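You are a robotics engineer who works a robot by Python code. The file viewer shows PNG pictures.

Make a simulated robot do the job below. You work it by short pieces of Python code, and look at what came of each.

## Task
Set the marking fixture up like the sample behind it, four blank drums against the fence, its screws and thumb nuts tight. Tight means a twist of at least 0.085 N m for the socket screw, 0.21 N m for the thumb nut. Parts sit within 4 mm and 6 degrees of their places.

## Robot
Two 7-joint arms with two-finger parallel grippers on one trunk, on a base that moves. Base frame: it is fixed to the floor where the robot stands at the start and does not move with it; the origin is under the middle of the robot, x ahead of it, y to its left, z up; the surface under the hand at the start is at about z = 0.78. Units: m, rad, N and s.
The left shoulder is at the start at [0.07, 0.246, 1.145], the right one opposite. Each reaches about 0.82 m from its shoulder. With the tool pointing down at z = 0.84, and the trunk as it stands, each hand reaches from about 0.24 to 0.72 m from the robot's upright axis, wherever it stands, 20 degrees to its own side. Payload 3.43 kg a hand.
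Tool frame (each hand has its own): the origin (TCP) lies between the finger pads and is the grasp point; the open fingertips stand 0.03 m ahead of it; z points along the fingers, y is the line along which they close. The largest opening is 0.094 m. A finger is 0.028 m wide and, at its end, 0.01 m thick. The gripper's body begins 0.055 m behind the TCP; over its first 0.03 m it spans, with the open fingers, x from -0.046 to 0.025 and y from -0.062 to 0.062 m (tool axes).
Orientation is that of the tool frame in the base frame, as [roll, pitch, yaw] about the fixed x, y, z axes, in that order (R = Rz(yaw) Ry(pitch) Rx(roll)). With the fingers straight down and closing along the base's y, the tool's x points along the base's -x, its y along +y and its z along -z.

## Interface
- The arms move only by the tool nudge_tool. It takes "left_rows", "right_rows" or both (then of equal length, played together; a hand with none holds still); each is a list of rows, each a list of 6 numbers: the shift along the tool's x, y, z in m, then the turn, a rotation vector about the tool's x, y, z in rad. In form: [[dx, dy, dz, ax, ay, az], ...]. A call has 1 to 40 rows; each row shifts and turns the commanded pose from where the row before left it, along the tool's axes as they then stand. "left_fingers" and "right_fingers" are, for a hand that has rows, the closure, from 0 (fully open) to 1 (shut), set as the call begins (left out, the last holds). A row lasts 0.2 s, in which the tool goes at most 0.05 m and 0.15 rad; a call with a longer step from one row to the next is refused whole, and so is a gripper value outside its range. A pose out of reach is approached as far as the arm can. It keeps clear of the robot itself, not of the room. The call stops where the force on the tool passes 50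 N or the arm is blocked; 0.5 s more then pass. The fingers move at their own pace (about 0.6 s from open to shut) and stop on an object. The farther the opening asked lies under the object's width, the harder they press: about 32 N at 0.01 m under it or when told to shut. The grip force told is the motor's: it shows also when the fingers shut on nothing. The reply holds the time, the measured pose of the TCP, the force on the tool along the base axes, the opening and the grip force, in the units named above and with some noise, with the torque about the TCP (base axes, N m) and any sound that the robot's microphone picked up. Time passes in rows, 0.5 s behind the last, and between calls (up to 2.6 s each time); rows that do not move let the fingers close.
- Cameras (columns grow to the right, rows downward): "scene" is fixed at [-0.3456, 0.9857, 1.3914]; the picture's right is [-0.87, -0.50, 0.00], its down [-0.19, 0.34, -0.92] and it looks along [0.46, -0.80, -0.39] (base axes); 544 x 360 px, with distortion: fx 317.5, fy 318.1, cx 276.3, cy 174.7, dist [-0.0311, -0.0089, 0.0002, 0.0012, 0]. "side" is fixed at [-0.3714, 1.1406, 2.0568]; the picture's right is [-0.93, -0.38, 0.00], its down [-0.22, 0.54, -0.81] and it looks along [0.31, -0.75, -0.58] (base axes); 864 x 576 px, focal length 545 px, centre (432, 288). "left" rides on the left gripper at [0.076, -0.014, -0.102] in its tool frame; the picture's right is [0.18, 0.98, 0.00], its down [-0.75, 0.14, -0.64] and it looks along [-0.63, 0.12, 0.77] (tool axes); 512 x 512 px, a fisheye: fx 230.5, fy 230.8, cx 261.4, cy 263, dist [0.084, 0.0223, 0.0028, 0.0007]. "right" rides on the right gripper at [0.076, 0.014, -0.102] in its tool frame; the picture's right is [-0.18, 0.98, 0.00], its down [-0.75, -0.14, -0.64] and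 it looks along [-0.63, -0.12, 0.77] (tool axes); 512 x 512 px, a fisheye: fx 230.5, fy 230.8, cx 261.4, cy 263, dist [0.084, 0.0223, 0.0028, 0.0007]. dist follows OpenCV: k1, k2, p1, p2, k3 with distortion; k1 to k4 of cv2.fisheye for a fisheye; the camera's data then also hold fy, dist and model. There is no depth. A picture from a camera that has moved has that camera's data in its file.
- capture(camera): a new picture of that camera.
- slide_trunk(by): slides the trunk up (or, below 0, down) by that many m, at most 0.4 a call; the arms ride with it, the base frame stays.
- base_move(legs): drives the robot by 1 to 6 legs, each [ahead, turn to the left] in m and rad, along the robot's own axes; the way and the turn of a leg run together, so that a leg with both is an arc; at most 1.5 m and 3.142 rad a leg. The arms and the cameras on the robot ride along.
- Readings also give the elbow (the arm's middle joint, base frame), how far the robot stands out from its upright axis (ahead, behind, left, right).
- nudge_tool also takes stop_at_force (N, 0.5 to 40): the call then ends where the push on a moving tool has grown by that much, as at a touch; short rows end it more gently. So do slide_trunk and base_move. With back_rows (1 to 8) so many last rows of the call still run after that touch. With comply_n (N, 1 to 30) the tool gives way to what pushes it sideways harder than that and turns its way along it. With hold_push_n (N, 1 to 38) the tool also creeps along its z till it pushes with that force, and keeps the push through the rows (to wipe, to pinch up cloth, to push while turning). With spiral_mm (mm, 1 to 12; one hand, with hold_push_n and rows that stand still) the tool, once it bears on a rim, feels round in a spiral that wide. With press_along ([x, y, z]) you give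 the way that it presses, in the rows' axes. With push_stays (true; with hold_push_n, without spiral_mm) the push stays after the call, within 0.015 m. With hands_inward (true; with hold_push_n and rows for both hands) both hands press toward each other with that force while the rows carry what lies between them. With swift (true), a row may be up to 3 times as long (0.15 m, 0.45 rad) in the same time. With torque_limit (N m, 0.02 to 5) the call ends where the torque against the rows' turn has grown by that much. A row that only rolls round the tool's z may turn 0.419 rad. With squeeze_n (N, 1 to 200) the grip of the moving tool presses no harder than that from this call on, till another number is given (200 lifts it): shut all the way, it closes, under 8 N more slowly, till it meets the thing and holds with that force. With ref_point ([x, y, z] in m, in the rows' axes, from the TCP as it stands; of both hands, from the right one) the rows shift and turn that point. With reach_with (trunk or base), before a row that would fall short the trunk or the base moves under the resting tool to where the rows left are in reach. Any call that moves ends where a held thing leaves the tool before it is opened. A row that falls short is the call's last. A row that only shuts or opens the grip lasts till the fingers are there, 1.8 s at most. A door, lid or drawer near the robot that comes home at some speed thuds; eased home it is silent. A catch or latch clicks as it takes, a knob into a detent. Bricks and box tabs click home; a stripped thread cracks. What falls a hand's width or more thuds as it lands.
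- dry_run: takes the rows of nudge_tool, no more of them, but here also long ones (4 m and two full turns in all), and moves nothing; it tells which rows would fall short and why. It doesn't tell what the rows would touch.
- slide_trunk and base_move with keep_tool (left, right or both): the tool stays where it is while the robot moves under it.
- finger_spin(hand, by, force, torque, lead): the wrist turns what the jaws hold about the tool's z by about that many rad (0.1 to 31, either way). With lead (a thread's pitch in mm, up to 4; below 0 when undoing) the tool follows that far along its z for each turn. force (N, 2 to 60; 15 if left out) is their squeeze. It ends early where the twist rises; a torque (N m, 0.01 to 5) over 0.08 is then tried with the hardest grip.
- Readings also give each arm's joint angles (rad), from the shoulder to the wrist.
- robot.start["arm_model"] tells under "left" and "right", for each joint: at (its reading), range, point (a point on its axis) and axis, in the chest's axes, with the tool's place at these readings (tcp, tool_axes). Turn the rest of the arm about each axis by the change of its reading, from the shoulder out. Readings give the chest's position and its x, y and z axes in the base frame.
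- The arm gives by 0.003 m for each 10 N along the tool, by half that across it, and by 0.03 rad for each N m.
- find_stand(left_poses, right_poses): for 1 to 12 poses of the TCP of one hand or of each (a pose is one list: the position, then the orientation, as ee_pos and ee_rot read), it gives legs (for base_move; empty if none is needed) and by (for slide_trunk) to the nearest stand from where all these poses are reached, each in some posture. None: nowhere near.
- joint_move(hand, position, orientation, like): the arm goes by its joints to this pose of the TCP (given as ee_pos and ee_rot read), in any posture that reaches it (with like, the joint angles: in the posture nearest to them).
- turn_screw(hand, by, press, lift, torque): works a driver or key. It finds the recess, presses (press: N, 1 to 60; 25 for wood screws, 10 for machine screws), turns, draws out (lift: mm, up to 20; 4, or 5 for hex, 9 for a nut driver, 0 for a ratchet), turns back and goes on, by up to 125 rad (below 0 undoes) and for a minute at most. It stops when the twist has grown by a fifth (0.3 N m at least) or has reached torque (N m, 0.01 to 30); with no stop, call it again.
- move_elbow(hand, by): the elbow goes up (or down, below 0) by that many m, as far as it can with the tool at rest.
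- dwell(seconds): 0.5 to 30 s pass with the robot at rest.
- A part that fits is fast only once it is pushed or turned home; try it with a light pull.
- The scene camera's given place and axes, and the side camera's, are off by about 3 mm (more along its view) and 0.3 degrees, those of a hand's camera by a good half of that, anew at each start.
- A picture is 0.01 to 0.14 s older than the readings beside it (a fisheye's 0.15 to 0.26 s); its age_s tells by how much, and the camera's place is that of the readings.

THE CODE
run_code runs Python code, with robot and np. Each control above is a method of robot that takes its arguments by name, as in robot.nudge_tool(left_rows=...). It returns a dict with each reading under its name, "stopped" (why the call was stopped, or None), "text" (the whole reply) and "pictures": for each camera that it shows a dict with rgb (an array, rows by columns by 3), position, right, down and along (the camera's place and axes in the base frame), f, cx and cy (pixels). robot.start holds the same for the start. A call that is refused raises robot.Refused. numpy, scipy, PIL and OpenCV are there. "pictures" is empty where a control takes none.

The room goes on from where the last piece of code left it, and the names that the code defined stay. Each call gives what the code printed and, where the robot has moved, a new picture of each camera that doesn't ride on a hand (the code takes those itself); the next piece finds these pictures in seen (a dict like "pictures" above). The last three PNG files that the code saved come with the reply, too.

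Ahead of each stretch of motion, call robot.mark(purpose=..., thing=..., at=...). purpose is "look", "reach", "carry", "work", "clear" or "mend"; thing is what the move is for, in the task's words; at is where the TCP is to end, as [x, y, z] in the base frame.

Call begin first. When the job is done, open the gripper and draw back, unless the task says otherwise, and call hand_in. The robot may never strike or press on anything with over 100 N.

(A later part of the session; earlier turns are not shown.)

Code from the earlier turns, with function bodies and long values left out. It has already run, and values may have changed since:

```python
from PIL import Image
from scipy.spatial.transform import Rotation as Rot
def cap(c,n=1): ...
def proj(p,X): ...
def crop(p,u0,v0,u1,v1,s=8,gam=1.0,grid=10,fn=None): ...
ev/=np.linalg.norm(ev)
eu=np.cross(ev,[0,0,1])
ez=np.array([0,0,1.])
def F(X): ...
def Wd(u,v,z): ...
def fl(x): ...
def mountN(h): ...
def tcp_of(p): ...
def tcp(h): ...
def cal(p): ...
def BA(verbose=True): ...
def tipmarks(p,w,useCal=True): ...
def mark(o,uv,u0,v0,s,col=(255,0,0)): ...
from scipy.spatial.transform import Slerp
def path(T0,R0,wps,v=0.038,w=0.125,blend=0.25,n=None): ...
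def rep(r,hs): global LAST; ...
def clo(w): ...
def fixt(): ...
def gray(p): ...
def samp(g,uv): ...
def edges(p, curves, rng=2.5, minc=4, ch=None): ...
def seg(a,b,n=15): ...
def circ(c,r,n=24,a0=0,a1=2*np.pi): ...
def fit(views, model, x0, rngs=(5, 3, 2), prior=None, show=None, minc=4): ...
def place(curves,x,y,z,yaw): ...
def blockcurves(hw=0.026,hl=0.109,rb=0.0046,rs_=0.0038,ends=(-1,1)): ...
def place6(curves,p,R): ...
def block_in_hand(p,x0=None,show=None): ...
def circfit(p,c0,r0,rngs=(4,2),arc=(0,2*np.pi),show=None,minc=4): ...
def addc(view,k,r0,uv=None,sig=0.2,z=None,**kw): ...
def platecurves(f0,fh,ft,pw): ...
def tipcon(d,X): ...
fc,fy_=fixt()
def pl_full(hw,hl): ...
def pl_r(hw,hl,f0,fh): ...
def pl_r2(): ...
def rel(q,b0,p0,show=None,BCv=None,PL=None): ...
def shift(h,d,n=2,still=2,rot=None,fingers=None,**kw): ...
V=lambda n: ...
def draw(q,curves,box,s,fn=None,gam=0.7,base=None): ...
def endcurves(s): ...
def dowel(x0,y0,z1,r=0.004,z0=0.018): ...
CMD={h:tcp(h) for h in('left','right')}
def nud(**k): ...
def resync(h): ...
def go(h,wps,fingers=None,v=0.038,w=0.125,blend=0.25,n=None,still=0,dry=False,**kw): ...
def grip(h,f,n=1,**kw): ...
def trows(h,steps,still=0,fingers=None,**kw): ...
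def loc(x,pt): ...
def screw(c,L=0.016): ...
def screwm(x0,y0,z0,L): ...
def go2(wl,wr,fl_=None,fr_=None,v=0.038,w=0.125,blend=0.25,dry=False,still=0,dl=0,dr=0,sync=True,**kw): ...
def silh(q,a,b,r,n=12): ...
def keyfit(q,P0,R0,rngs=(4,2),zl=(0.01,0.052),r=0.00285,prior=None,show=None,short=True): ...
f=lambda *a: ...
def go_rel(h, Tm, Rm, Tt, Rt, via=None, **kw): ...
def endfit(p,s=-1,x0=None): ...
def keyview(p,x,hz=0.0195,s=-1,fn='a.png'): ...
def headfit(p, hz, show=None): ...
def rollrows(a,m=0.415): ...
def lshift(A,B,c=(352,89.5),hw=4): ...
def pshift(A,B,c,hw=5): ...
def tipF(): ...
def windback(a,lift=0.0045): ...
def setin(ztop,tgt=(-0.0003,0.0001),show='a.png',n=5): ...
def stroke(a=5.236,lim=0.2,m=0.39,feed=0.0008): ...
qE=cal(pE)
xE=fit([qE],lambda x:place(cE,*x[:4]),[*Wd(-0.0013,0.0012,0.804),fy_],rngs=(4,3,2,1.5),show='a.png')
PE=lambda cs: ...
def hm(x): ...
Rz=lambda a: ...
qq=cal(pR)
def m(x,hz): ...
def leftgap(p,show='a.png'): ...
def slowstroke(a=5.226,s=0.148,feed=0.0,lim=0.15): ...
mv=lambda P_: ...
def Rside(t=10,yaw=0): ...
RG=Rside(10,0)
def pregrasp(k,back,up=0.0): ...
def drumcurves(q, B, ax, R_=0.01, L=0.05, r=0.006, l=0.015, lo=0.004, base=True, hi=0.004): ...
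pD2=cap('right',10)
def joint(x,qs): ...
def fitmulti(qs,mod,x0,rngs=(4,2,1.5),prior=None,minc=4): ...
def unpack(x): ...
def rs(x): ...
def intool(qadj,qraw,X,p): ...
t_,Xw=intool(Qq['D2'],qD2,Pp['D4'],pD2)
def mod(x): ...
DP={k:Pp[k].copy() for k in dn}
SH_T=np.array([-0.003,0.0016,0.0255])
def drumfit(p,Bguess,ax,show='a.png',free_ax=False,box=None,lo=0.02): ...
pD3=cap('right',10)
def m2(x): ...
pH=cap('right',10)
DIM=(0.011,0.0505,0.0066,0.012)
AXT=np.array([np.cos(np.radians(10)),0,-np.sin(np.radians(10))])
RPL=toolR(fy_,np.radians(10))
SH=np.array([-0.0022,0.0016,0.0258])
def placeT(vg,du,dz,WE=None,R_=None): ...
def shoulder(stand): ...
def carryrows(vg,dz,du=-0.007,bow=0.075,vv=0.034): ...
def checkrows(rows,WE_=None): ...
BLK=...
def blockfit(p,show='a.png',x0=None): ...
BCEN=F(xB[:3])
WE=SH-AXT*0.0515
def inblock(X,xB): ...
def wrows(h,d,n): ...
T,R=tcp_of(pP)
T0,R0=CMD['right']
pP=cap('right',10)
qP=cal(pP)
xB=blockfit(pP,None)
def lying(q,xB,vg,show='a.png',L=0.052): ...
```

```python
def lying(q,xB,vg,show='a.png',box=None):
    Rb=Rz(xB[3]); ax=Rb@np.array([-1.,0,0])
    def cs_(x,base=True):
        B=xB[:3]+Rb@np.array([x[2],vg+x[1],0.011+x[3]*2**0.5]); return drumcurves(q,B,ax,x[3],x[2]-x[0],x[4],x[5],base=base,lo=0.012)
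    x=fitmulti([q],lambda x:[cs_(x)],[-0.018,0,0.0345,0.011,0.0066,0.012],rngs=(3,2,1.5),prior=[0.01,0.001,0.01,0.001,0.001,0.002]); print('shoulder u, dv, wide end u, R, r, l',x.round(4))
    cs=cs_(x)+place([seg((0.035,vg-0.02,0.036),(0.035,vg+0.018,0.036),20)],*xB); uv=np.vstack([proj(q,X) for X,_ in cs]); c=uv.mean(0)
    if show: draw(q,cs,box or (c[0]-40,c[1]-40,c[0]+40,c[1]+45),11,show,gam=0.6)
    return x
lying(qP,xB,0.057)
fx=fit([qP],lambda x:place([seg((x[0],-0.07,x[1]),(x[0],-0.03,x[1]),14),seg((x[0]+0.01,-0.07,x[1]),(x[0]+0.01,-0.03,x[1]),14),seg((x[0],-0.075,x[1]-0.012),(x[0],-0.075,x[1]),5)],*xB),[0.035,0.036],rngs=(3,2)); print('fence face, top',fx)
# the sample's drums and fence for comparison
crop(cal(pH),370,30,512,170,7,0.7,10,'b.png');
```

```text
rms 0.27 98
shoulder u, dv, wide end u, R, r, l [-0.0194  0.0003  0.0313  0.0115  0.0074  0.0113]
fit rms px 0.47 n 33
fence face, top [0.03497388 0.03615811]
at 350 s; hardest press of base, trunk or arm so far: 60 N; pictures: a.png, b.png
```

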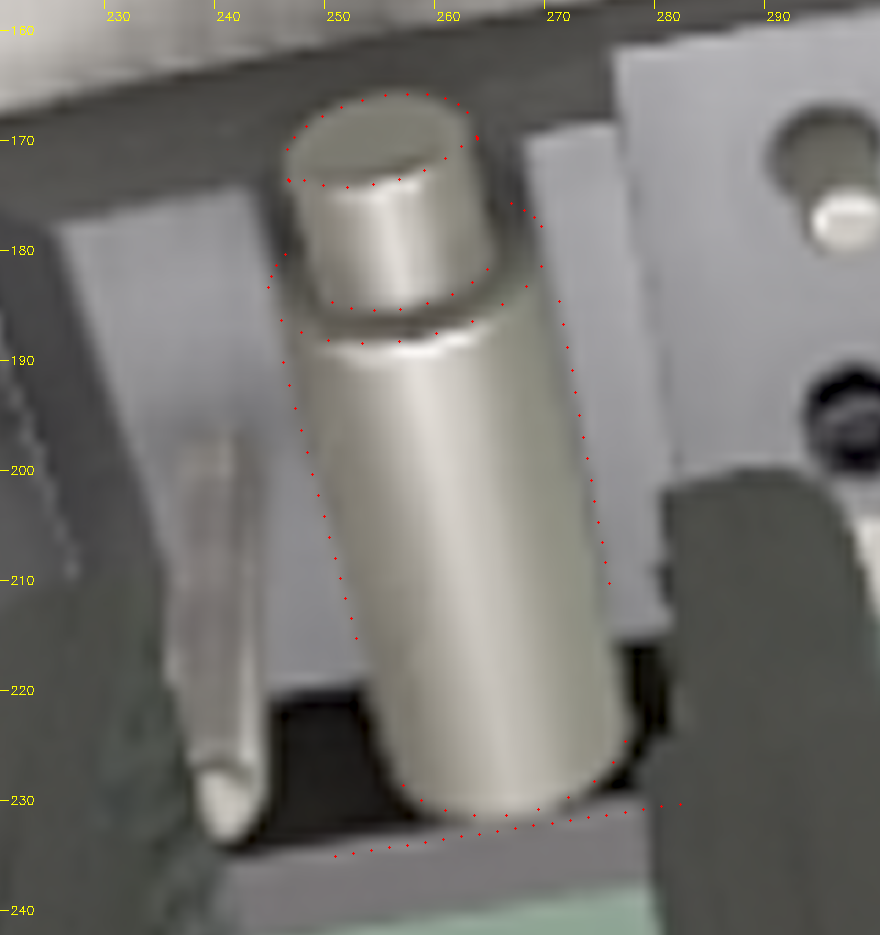

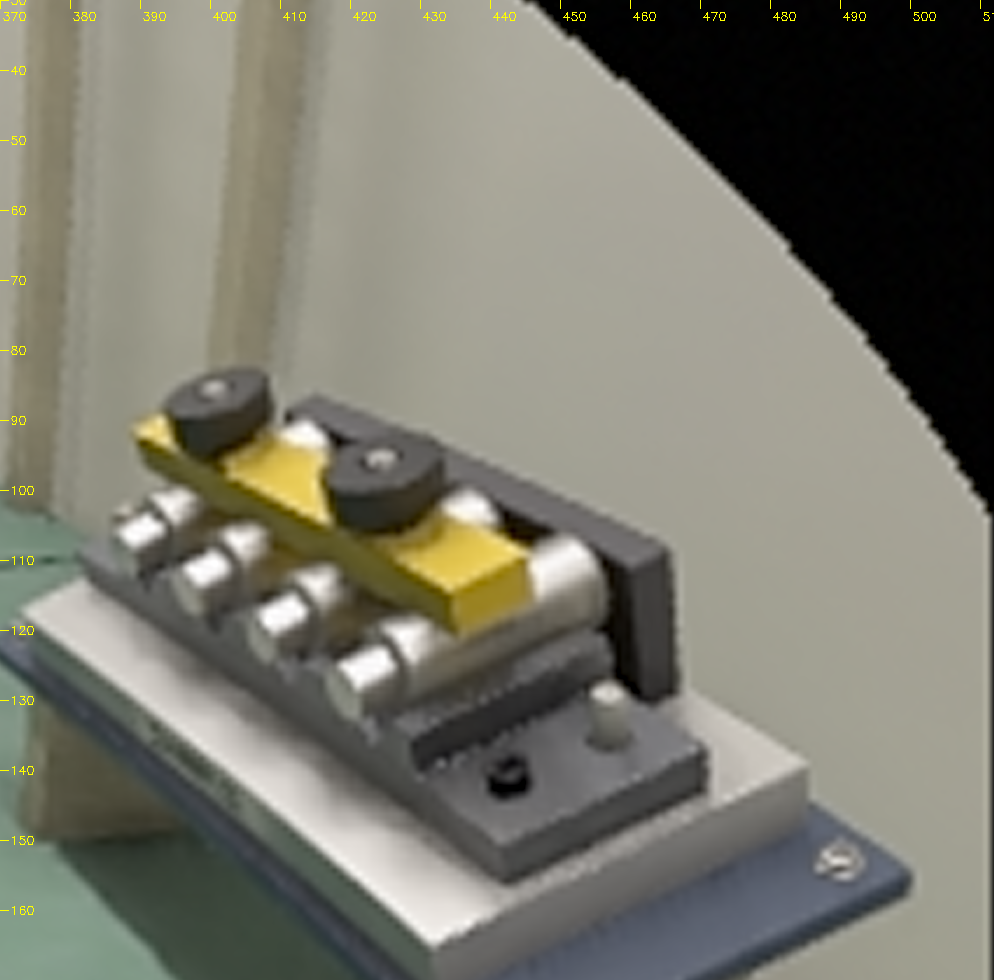

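```python
qq=qq  # view from above the left end after the base turn
cs=[seg((-0.026,0.079,0.01),(-0.026,0.108,0.01),12),seg((0.026,0.08,0.01),(0.026,0.108,0.01),12),seg((-0.025,0.109,0.01),(0.025,0.109,0.01),18),seg((-0.025,0.109,0.0),(0.025,0.109,0.0),18),seg((-0.025,0.076,0.022),(-0.005,0.076,0.022),8)]
xq=fit([qq],lambda x:place(cs,*x[:4]),[*Wd(-0.001,0.0022,0.805),fy_],rngs=(2.5,1.5,1.2))
def fm(x):
    u,h,t,ve=x
    A=place([seg((u,-0.07,h),(u,-0.03,h),14),seg((u+t,-0.07,h),(u+t,-0.03,h),14),seg((u,0.047,h),(u,0.052,h),4)],*xB)
    B=place([seg((u,-0.072,h),(u,-0.052,h),10),seg((u+t,-0.072,h),(u+t,-0.052,h),10),seg((u+0.001,-ve,h),(u+t-0.001,-ve,h),5),seg((u,-0.072,0),(u,-0.052,0),10)],*xE)
    C=place([seg((u,ve,0.002),(u,ve,h-0.002),8),seg((u+t,ve,0.002),(u+t,ve,h-0.002),8),seg((u+0.001,ve,h),(u+t-0.001,ve,h),5),seg((u+0.001,ve,0),(u+t-0.001,ve,0),5),seg((u,0.055,h),(u,0.073,h),8),seg((u+t,0.055,h),(u+t,0.073,h),8)],*xq)
    return [A,B,C]
xf=fitmulti([qP,qE,qq],fm,[0.034,0.038,0.01,0.075],rngs=(4,2.5,1.5)); print('fence u,h,t,v',xf.round(4))
m_=fm(xf); Image.fromarray(np.hstack([draw(qP,m_[0],(140,200,290,270),4.5)[:315],draw(qE,m_[1],(290,120,340,170),6.3)[:315],draw(qq,m_[2],(265,180,305,230),6.3)[:315]])).save('a.png')
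```

```text
fit rms px 0.29 n 68
rms 0.61 109
fence u,h,t,v [0.0338 0.0365 0.0119 0.0743]
at 350 s; hardest press of base, trunk or arm so far: 60 N; pictures: a.png
```

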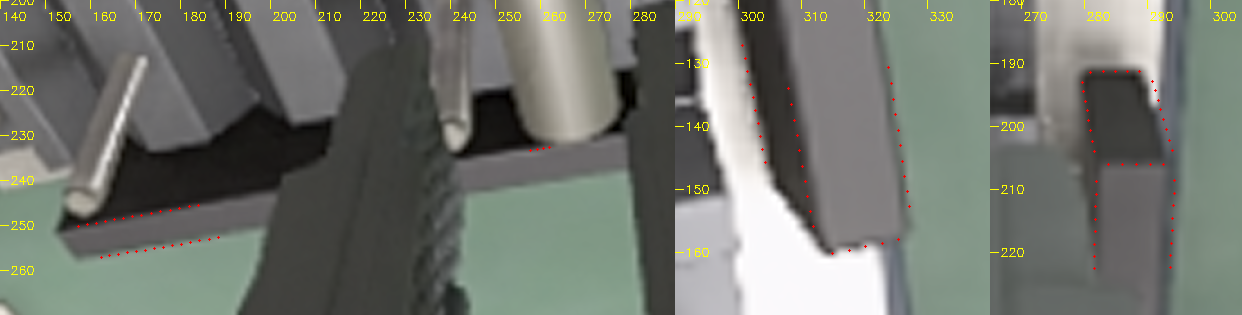

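```python
DOFF=Xw-DP['D4']
def graspT(k,back=0.0,off=None):
    shw=DP[k]+(DOFF if off is None else off)-ez*0.0116
    return shw-RG@(SH_T+[0,0,back])
SH_T=np.array([-0.003,0.0016,0.0258])
def returnrows(k,bow=0.075,back=0.022):
    T0,R0=CMD['right']; Te=graspT(k,back); Th=graspT(k,back+0.012)+ez*0.07
    sl=Slerp([0,1],Rot.from_matrix([RG,RPL])); f0=F(Th); f1=F(placeT(F(T0)[1],-0.009,0.068)); ub=max(f0[0],0.025)
    m1=Wd(ub*0.6+f1[0]*0.4+bow,f0[1]*0.6+f1[1]*0.4,0.94); m2=Wd(ub*0.25+f1[0]*0.75+bow*0.75,f0[1]*0.22+f1[1]*0.78,0.94)
    wps=[(m2,sl(0.76).as_matrix()),(m1,sl(0.36).as_matrix()),(Th,RG),(Te,RG)]
    if T0[2]<0.91: wps=[(np.r_[T0[:2],0.925],R0)]+wps
    return path(T0,R0,wps,v=0.036,w=0.13)
rows=returnrows('D2'); checkrows(rows); txt=robot.dry_run(right_rows=rows)['text']; print(len(rows),txt)
def drumBA(p,left,show='a.png'):
    # camera offset from the outlines of the drums still in the tray
    q0=cal(p); T,R=tcp_of(p)
    def mod(x): return [sum([drumcurves(q0,DP[k]+x-ez*0.0636,ez,0.011,0.052,0.0066,0.012,base=False,lo=0.025) for k in left],[])]
    x=fitmulti([q0],mod,DOFF,rngs=(4,2.5,1.5),prior=[0.002,0.001,0.001])
    cs=sum([drumcurves(q0,DP[k]+x-ez*0.0636,ez,0.011,0.052,0.0066,0.012) for k in left],[]); uv=np.vstack([proj(q0,X) for X,_ in cs]); b=(uv[:,0].min()-15,uv[:,1].min()-10,uv[:,0].max()+15,uv[:,1].max()+8)
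    draw(q0,cs,b,min(9,1100/(b[2]-b[0]),900/(b[3]-b[1])),show)
    print('offset',np.array([x@eu,x@ev,x[2]]).round(4),'shoulder in tool',(R.T@(DP[left[0]]+x-ez*0.0116-T)).round(4)); return x
drumBA(pD2,['D4','D3'],'c.png'); drumBA(pD3,['D4'],'b.png')
if txt.startswith('every'):
    robot.mark(purpose='reach',thing='blank drum',at=[float(a) for a in graspT('D2')])
    r=nud(right_rows=rows+[[0.]*6]*3,right_fingers=clo(0.036))
    pD4=cap('right',10); off=drumBA(pD4,['D2','D1'])
```

```text
0.031,0.058,0.903|0.904|0.312  0.040,0.044,0.902|0.906|0.302  0.055,0.021,0.901|0.910|0.290  0.070,-0.002,0.900|0.914|0.283  0.082,-0.024,0.899|0.918|0.280  0.088,-0.046,0.896|0.920|0.278  0.090,-0.068,0.892|0.922|0.277  0.092,-0.090,0.889|0.924|0.280  0.094,-0.111,0.886|0.926|0.288  0.096,-0.131,0.884|0.929|0.298  0.097,-0.151,0.882|0.931|0.312  0.092,-0.172,0.879|0.932|0.321  0.073,-0.195,0.875|0.931|0.324  0.052,-0.218,0.871|0.930|0.329  0.032,-0.240,0.868|0.929|0.337  0.012,-0.262,0.865|0.927|0.350  -0.008,-0.284,0.862|0.925|0.365  -0.021,-0.296,0.848|0.912|0.382  -0.022,-0.293,0.817|0.880|0.398  -0.023,-0.289,0.796|0.860|0.409  -0.023,-0.288,0.789|0.853|0.412
21 every row is in reach
rms 0.54 167
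offset [-0.0001 -0.0006 -0.0001] shoulder in tool [-0.0031  0.0021  0.0511]
rms 0.45 85
offset [ 0.0025 -0.0001 -0.    ] shoulder in tool [-0.003   0.0029  0.0269]
t=354.9 stopped=None
 right F=[-0.0222 -0.3139  0.8473] z=[-0.001  0.985 -0.174] x=[0.    0.174 0.985] f=[-0.6 -0.5  0.1] tq=[0.02, 0.03, 0.0] w=0.0359 grip=0.1 q=[1.269, 2.232, 0.745, 1.908, 0.403, -1.494, 0.942]
  >> right joints allow a turn about the tool's z of: [2.443, -4.363]
  >> hardest press of base, trunk or arm so far: 60 N
  >> stops so far: 1
  err right [ 1.9 -0.7  0. ] [ 0.8 -0.5  0. ]
rms 0.54 167
offset [ 0.0007  0.0014 -0.0004] shoulder in tool [-0.0034  0.0002  0.0512]
at 355 s; hardest press of base, trunk or arm so far: 60 N; pictures: scene, side, c.png, b.png, a.png
```

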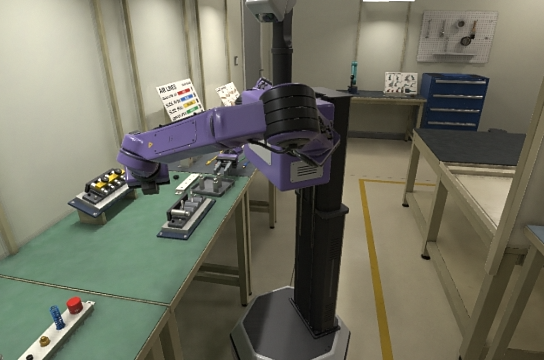

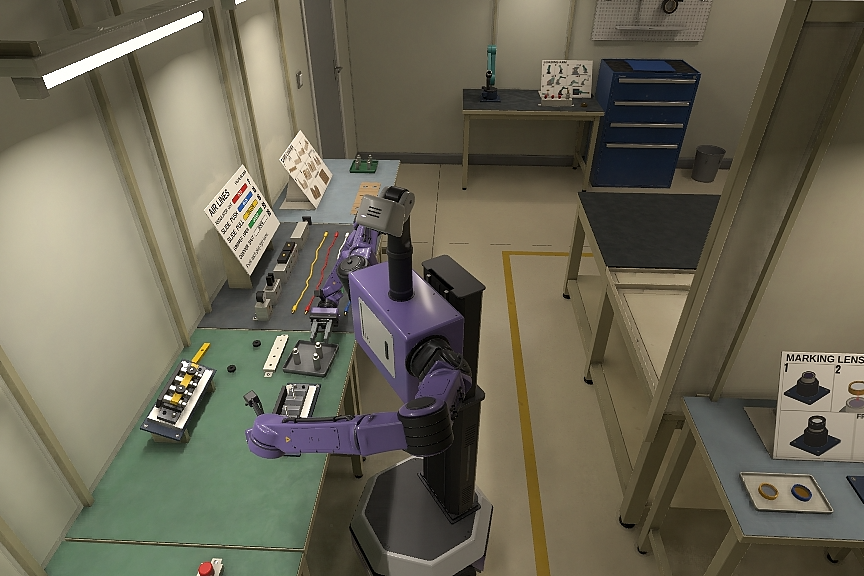

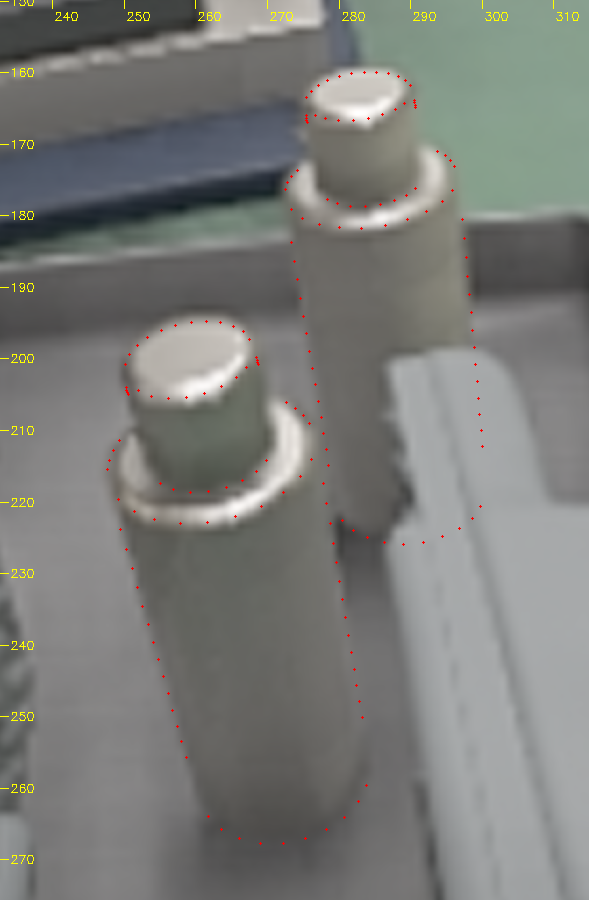

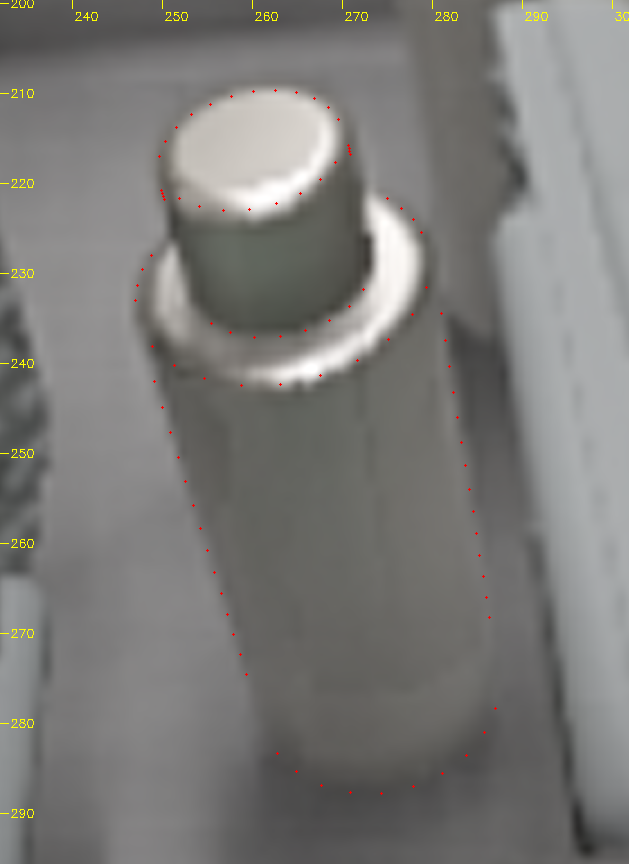

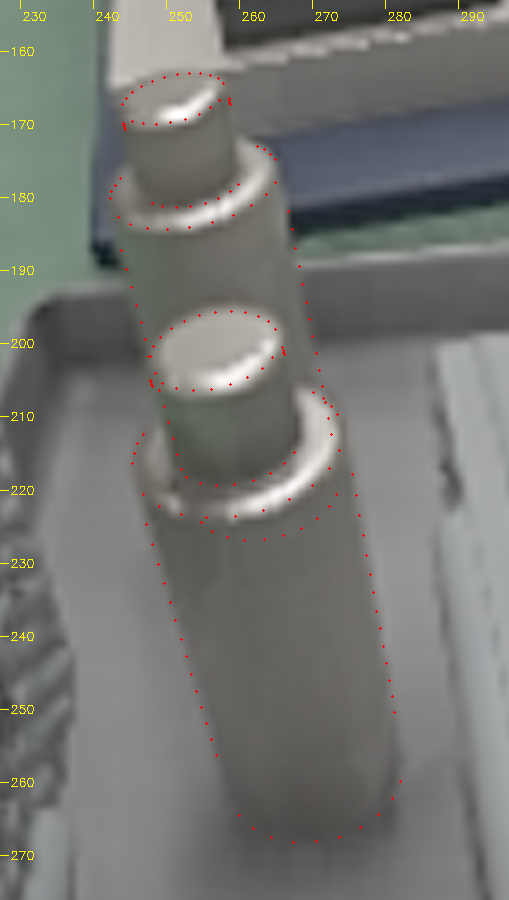

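```python
def takedrum(k,p,off,dy=0.0008):
    T,R=tcp_of(p); sh=R.T@(DP[k]+off-ez*0.0116-T); d=sh-np.array([-0.003,0.0016-dy,0.026])
    CMD['right']=(T,CMD['right'][1]); go('right',[(T+R@d,RG)],still=2,v=0.014)
    p2=cap('right',10); o=drumBA(p2,[k],'b.png'); T,R=tcp_of(p2); sh=R.T@(DP[k]+o-ez*0.0116-T)
    if not(0.023<sh[2]<0.028 and abs(sh[1]-0.0016)<0.003 and -0.0055<sh[0]<0): print('not closing'); return None
    r=trows('right',[((0,float(np.clip(sh[1]-0.0016,-0.002,0.002))*0.7,0),1),((0,0,0),1)],fingers=1.0)
    return np.array([sh[0],0.0016,sh[2]]) if 0.019<r['right_width']<0.023 else None
sh=takedrum('D2',pD4,off); print(sh)
if sh is not None:
    SH=sh; WE=SH-AXT*0.052; BCEN=np.array([-0.0012,0.0036,0.8062])
    rows=carryrows(0.019,0.068,bow=0.105); checkrows(rows); txt=robot.dry_run(right_rows=rows)['text']; print(len(rows),txt)
pH2=cap('right',6); crop(cal(pH2),215,185,315,300,7,0.7,10,'a.png');
```

```text
t=356.2 stopped=None
 right F=[-0.0229 -0.2886  0.8427] z=[-0.     0.985 -0.175] x=[0.001 0.175 0.985] f=[-0.   0.2  0. ] tq=[-0.03, -0.01, -0.02] w=0.0359 grip=0.0 q=[1.288, 2.21, 0.719, 1.963, 0.374, -1.396, 0.894]
  >> right joints allow a turn about the tool's z of: [2.443, -4.363]
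  >> hardest press of base, trunk or arm so far: 60 N
  >> stops so far: 1
  err right [-0.1  0.6  0.2] [ 0.3 -1.7  0.7]
rms 0.28 85
offset [0.0021 0.0026 0.0003] shoulder in tool [-0.0024  0.0023  0.0265]
t=357.0 stopped=None
 right F=[-0.0227 -0.2886  0.8427] z=[-0.     0.985 -0.175] x=[0.001 0.175 0.985] f=[-0.1 -0.8  0.3] tq=[-0.01, -0.01, 0.0] w=0.0211 grip=32.2 q=[1.288, 2.21, 0.719, 1.962, 0.375, -1.396, 0.894]
  >> right joints allow a turn about the tool's z of: [2.443, -4.363]
  >> hardest press of base, trunk or arm so far: 60 N
  >> stops so far: 1
  err right [-0.4  0.3  0.1] [ 0.2 -1.2  0.8]
[-0.00239806  0.0016      0.02646239]
-0.021,-0.263,0.790|0.854|0.396  -0.021,-0.263,0.810|0.874|0.383  -0.020,-0.262,0.841|0.905|0.363  -0.010,-0.254,0.858|0.922|0.348  0.008,-0.239,0.862|0.925|0.337  0.027,-0.223,0.865|0.927|0.328  0.046,-0.207,0.868|0.928|0.323  0.066,-0.190,0.872|0.930|0.320  0.085,-0.173,0.876|0.931|0.321  0.098,-0.157,0.880|0.931|0.318  0.099,-0.142,0.882|0.929|0.308  0.099,-0.127,0.884|0.927|0.297  0.099,-0.112,0.886|0.925|0.288  0.098,-0.096,0.889|0.923|0.282  0.098,-0.080,0.892|0.921|0.278  0.096,-0.063,0.896|0.919|0.276  0.089,-0.045,0.898|0.916|0.273  0.073,-0.028,0.899|0.912|0.267  0.056,-0.010,0.899|0.908|0.266  0.039,0.008,0.900|0.904|0.271  0.028,0.019,0.901|0.902|0.276  0.025,0.023,0.901|0.901|0.278
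22 every row is in reach
at 357 s; hardest press of base, trunk or arm so far: 60 N; pictures: scene, side, b.png, a.png
```

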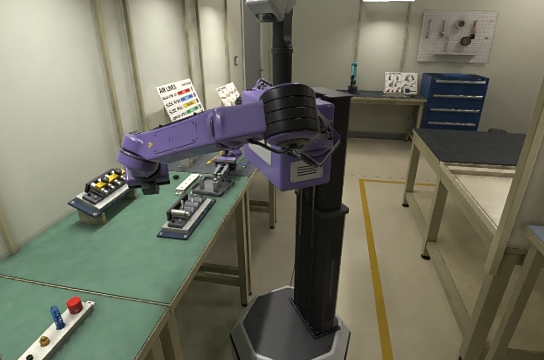

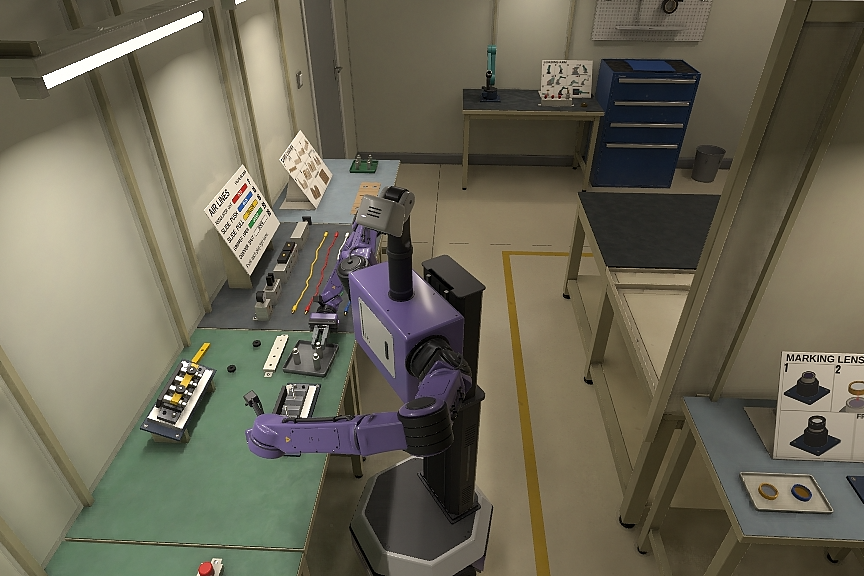

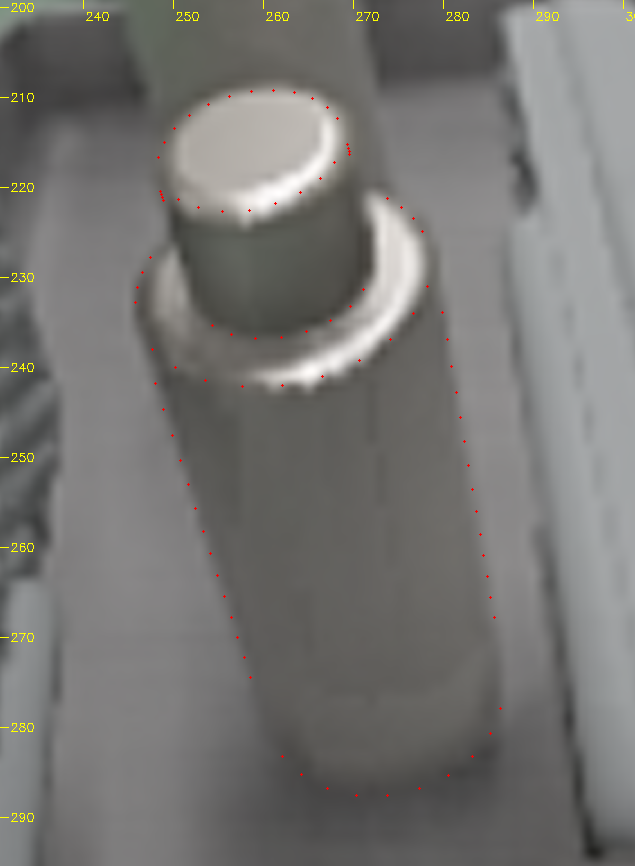

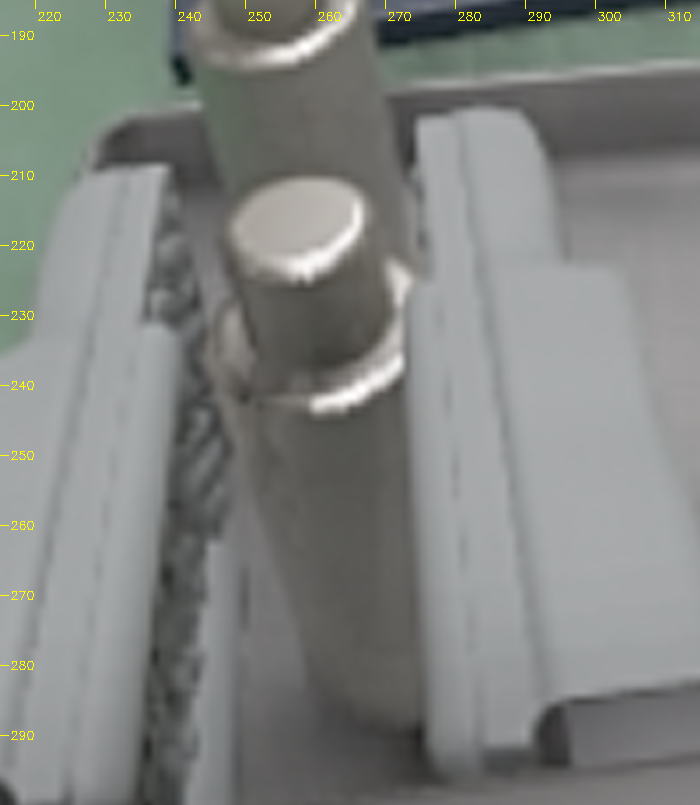

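```python
robot.mark(purpose='carry',thing='blank drum',at=[float(a) for a in placeT(0.019,-0.003,0.002)])
r=nud(right_rows=rows+[[0.]*6]*3)
pP=cap('right',10); qP=cal(pP); T,R=tcp_of(pP); xB=blockfit(pP,None)
print('wide end',inblock(T+R@WE,xB).round(4),'shoulder',inblock(T+R@SH,xB).round(4))
draw(qP,place(BLK,*xB)+drumcurves(qP,T+R@WE,R@AXT,0.011,0.052,0.0066,0.012),(150,140,370,300),5,'a.png');
```

```text
t=362.3 stopped=None
 right F=[-0.0343  0.0216  0.9257] z=[ 0.178 -0.    -0.984] x=[-0.984 -0.002 -0.178] f=[-0.  -0.1 -1.7] tq=[-0.02, 0.05, 0.02] w=0.0211 grip=32.3 q=[1.244, 0.796, 1.726, 2.403, -1.136, -2.234, 2.95]
  >> right joints allow a turn about the tool's z of: [0.175, -6.283]
  >> hardest press of base, trunk or arm so far: 60 N
  >> stops so far: 1
  err right [-0.1  0.7 -0.8] [ 0.6 -4.3 -1.1]
fit rms px 0.33 n 161
block [8.000e-04 3.200e-03 8.051e-01] -0.38
wide end [0.0239 0.0202 0.0952] shoulder [-0.0281  0.0198  0.0949]
at 362 s; hardest press of base, trunk or arm so far: 60 N; pictures: scene, side, a.png
```

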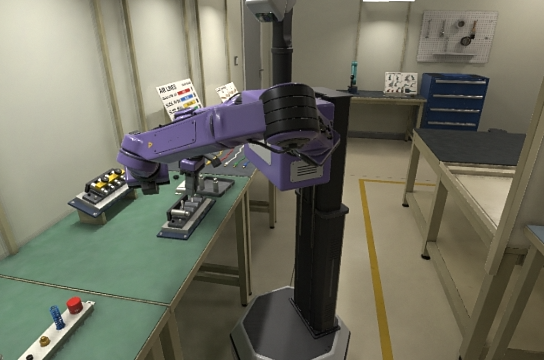

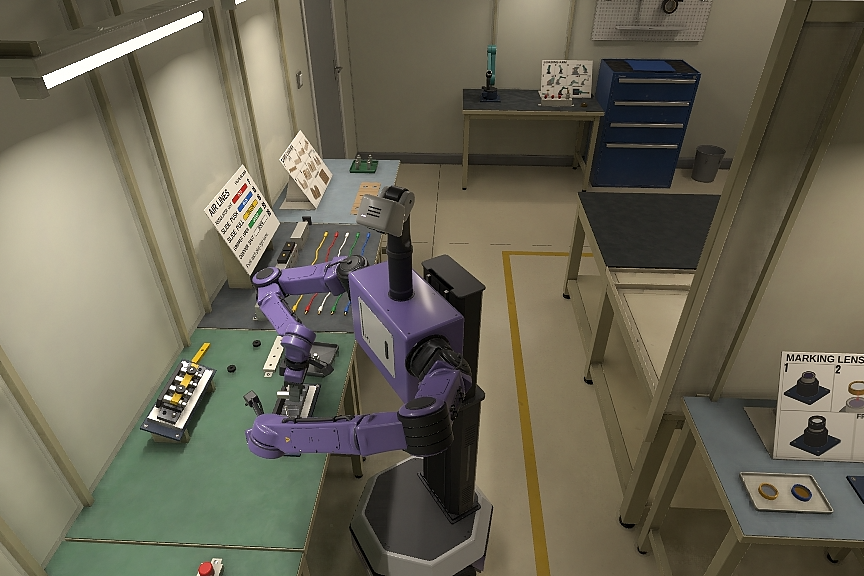

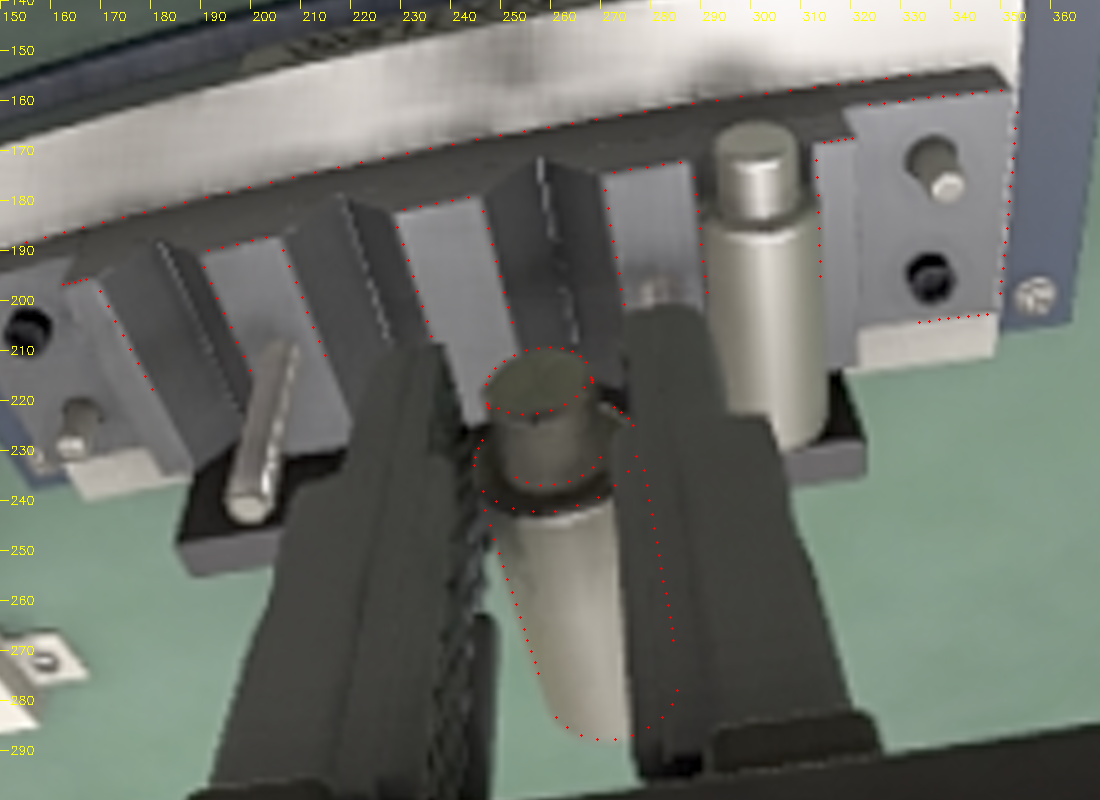

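```python
Te=Wd(-0.0305,0.0215,0.8612)
r=go('right',[(Te+ez*0.012,RPL),(Te,RPL)],v=0.022,still=2)
pP=cap('right',8); T,R=tcp_of(pP); xB=blockfit(pP,'a.png',[*Wd(-0.002,0.004,0.8065),fy_])
print('wide end',inblock(T+R@WE,xB).round(4),'shoulder',inblock(T+R@SH,xB).round(4))
```

```text
t=363.9 stopped=None
 right F=[-0.0309  0.0219  0.86  ] z=[ 0.179  0.001 -0.984] x=[-0.984 -0.004 -0.179] f=[-0.6  0.1 -1.5] tq=[0.0, 0.06, 0.01] w=0.0211 grip=32.2 q=[1.051, 0.803, 1.676, 2.34, -1.449, -2.117, 2.815]
  >> right joints allow a turn about the tool's z of: [0.175, -5.934]
  >> hardest press of base, trunk or arm so far: 60 N
  >> stops so far: 1
  err right [-0.4  0.4 -1.2] [-0.7 -5.1 -3.1]
fit rms px 0.46 n 131
block [-6.00e-04  4.10e-03  8.04e-01] -0.43
wide end [0.0287 0.0198 0.0306] shoulder [-0.0233  0.0193  0.0304]
at 364 s; hardest press of base, trunk or arm so far: 60 N; pictures: scene, side, a.png
```

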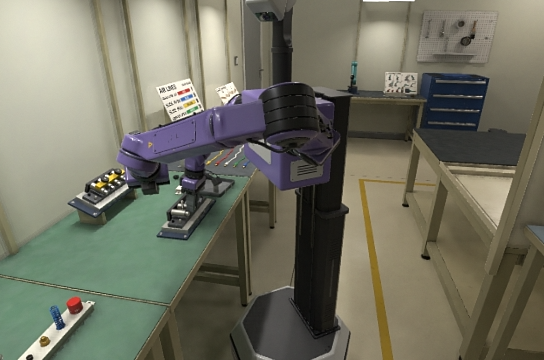

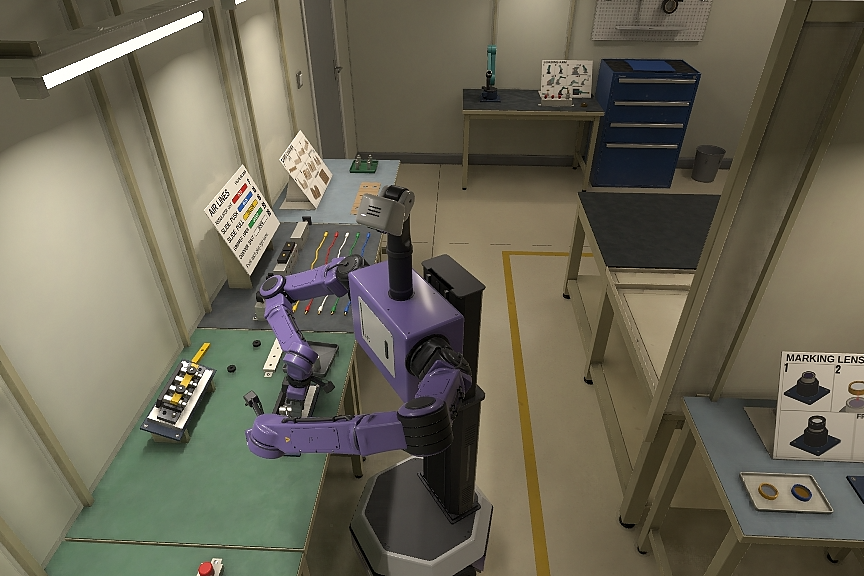

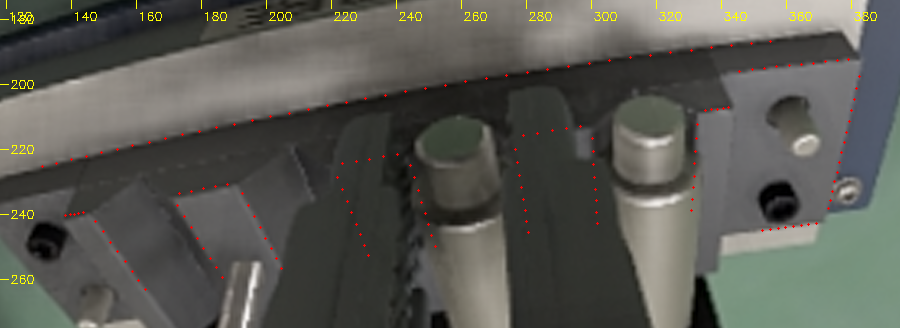

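```python
T0,R0=CMD['right']
go('right',[(T0-ez*0.0018+eu*0.002,RPL)],n=1,still=1)
grip('right',clo(0.028),1)
T0=CMD['right'][0]; f0=F(T0)
Tp=Wd(f0[0]-0.031,f0[1]+0.0187,0.8605)
robot.mark(purpose='work',thing='blank drums against the fence',at=[float(a) for a in Tp+eu*0.011])
r=go('right',[(Wd(f0[0]-0.034,f0[1],0.8612),RPL),(Tp,RPL)],v=0.016,still=2,blend=0.15)
pP=cap('right',8); T,R=tcp_of(pP); xB=blockfit(pP,None,xB); qP=cal(pP)
print('finger corners',[inblock(T+R@np.array([-0.014,0.0016+s*0.019,0.03]),xB).round(4) for s in(-1,1)])
lying(qP,xB,0.019,'a.png'); crop(qP,170,180,350,320,6,0.6,10,'b.png');
```

```text
t=364.8 stopped=None
 right F=[-0.0299  0.0216  0.8571] z=[ 0.175  0.002 -0.984] x=[-0.984 -0.004 -0.175] f=[-2.4 -0.9  0.7] tq=[0.0, 0.13, 0.03] w=0.0211 grip=31.7 q=[1.047, 0.81, 1.679, 2.335, -1.452, -2.107, 2.8]
  >> right joints allow a turn about the tool's z of: [0.175, -5.934]
  >> hardest press of base, trunk or arm so far: 60 N
  >> stops so far: 1
  err right [-1.3 -0.1 -1.8] [-1.6 -1.8 -3. ]
t=365.3 stopped=None
 right F=[-0.0295  0.0216  0.8572] z=[ 0.175  0.002 -0.985] x=[-0.985 -0.003 -0.175] f=[-0.  -0.7  0.3] tq=[0.01, 0.0, -0.01] w=0.0279 grip=0.0 q=[1.047, 0.81, 1.679, 2.335, -1.45, -2.107, 2.8]
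  >> right joints allow a turn about the tool's z of: [0.175, -5.934]
  >> hardest press of base, trunk or arm so far: 60 N
  >> stops so far: 1
  err right [-0.9 -0.1 -1.8] [-1.6 -1.5 -2.1]
t=367.0 stopped=None
 right F=[-0.0619  0.0404  0.8607] z=[ 0.174 -0.    -0.985] x=[-0.985 -0.003 -0.174] f=[ 0.2  0.3 -0.5] tq=[-0.01, 0.01, -0.02] w=0.0279 grip=0.0 q=[1.077, 0.679, 1.641, 2.32, -1.395, -2.183, 2.955]
  >> right joints allow a turn about the tool's z of: [0.0, -6.109]
  >> hardest press of base, trunk or arm so far: 60 N
  >> stops so far: 1
  err right [-1.9  0.1  0.2] [ 0.6  0.  -2.6]
fit rms px 0.49 n 127
block [-0.0022  0.0045  0.8046] -0.41
finger corners [array([-0.0407,  0.0183,  0.029 ]), array([-0.0411,  0.0563,  0.0289])]
rms 0.56 96
shoulder u, dv, wide end u, R, r, l [-0.0176  0.0006  0.0286  0.0096  0.0058  0.0129]
at 367 s; hardest press of base, trunk or arm so far: 60 N; pictures: scene, side, a.png, b.png
```

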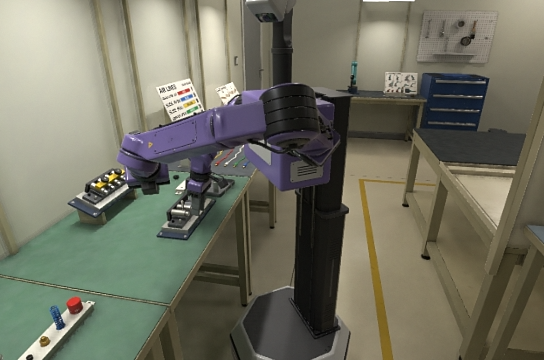

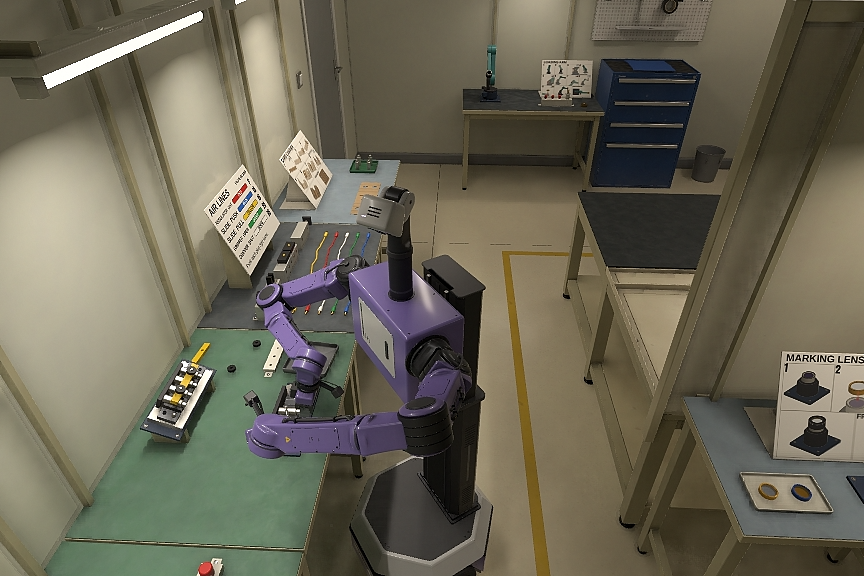

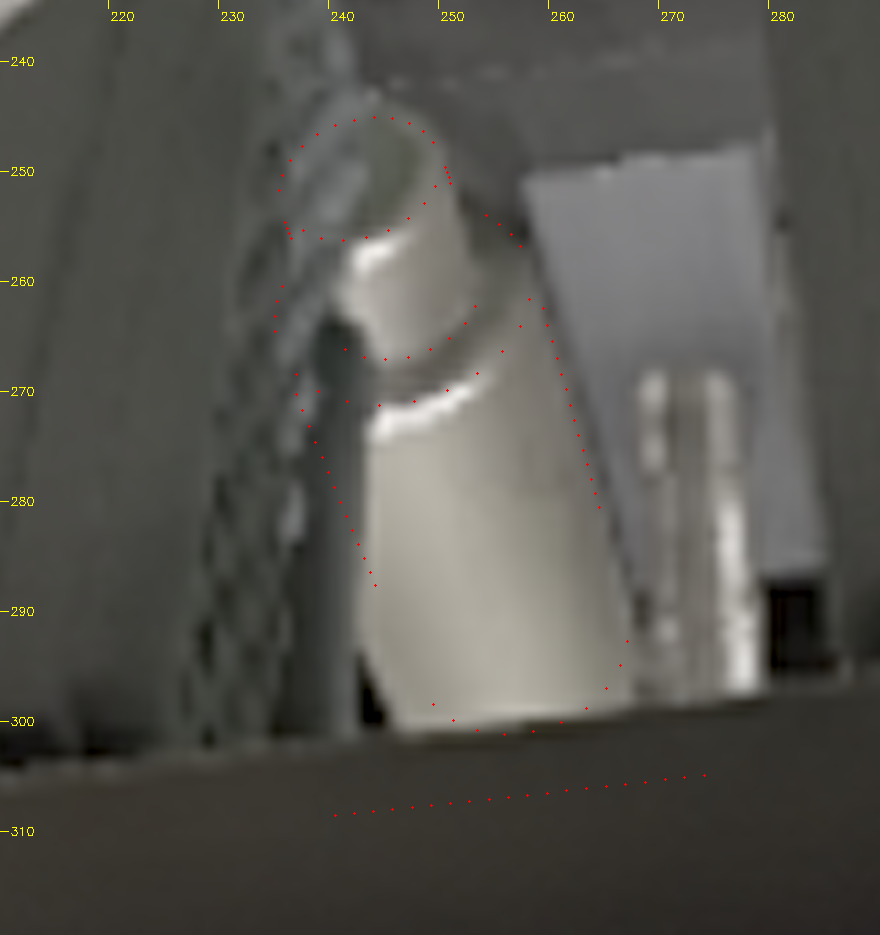

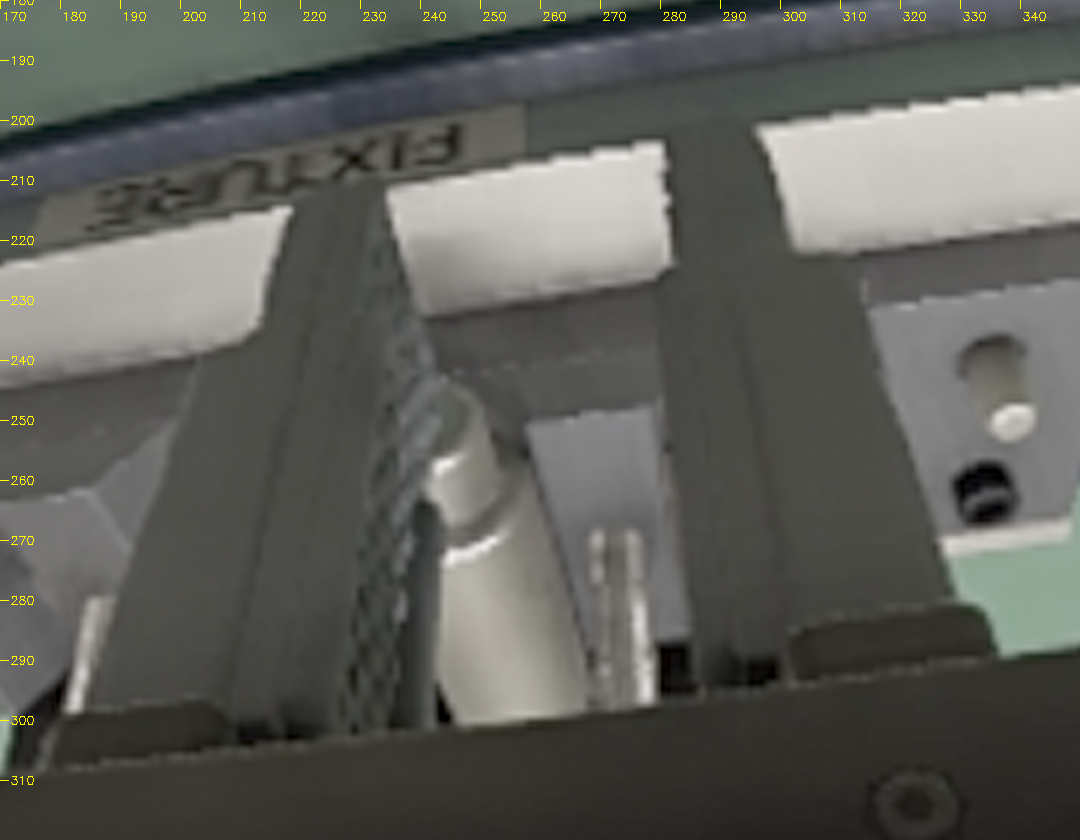

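```python
r=nud(right_rows=wrows('right',eu*0.004-ez*0.001+ev*0.0006,1)+wrows('right',eu*0.013,5)+[[0.]*6]*2,stop_at_force=7)
pP=cap('right',8); T,R=tcp_of(pP); xB=blockfit(pP,None,xB); qP=cal(pP)
print('finger corners',[inblock(T+R@np.array([-0.014,0.0016+s*0.019,0.03]),xB).round(4) for s in(-1,1)])
crop(qP,170,180,350,320,6,0.6,10,'b.png');
```

```text
t=368.8 stopped=stopped in row 7 (right hand): the force on the tool changed by as much as was asked; the commanded pose now lies on the row's line, as far along as the tool got
 right F=[-0.0499  0.0415  0.8613] z=[ 0.164 -0.    -0.986] x=[-0.986 -0.004 -0.164] f=[-0.9  0.1  1.5] tq=[-0.04, 0.04, 0.0] w=0.0279 grip=0.0 q=[1.079, 0.7, 1.653, 2.3, -1.398, -2.15, 2.896]
  >> right joints allow a turn about the tool's z of: [0.0, -6.109]
  >> hardest press of base, trunk or arm so far: 60 N
  >> stops so far: 1
  >> stopped in row 7 (right hand): the force on the tool changed by as much as was asked; the commanded pose now lies on the row's line, as far along as the tool got
  err right [-6.1  0.5  1.7] [ 0.3  9.4 -2.4]
fit rms px 0.52 n 126
block [-0.0009  0.0029  0.806 ] -0.32
finger corners [array([-0.0303,  0.0211,  0.028 ]), array([-0.0306,  0.0591,  0.028 ])]
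at 369 s; hardest press of base, trunk or arm so far: 60 N; pictures: scene, side, b.png
```

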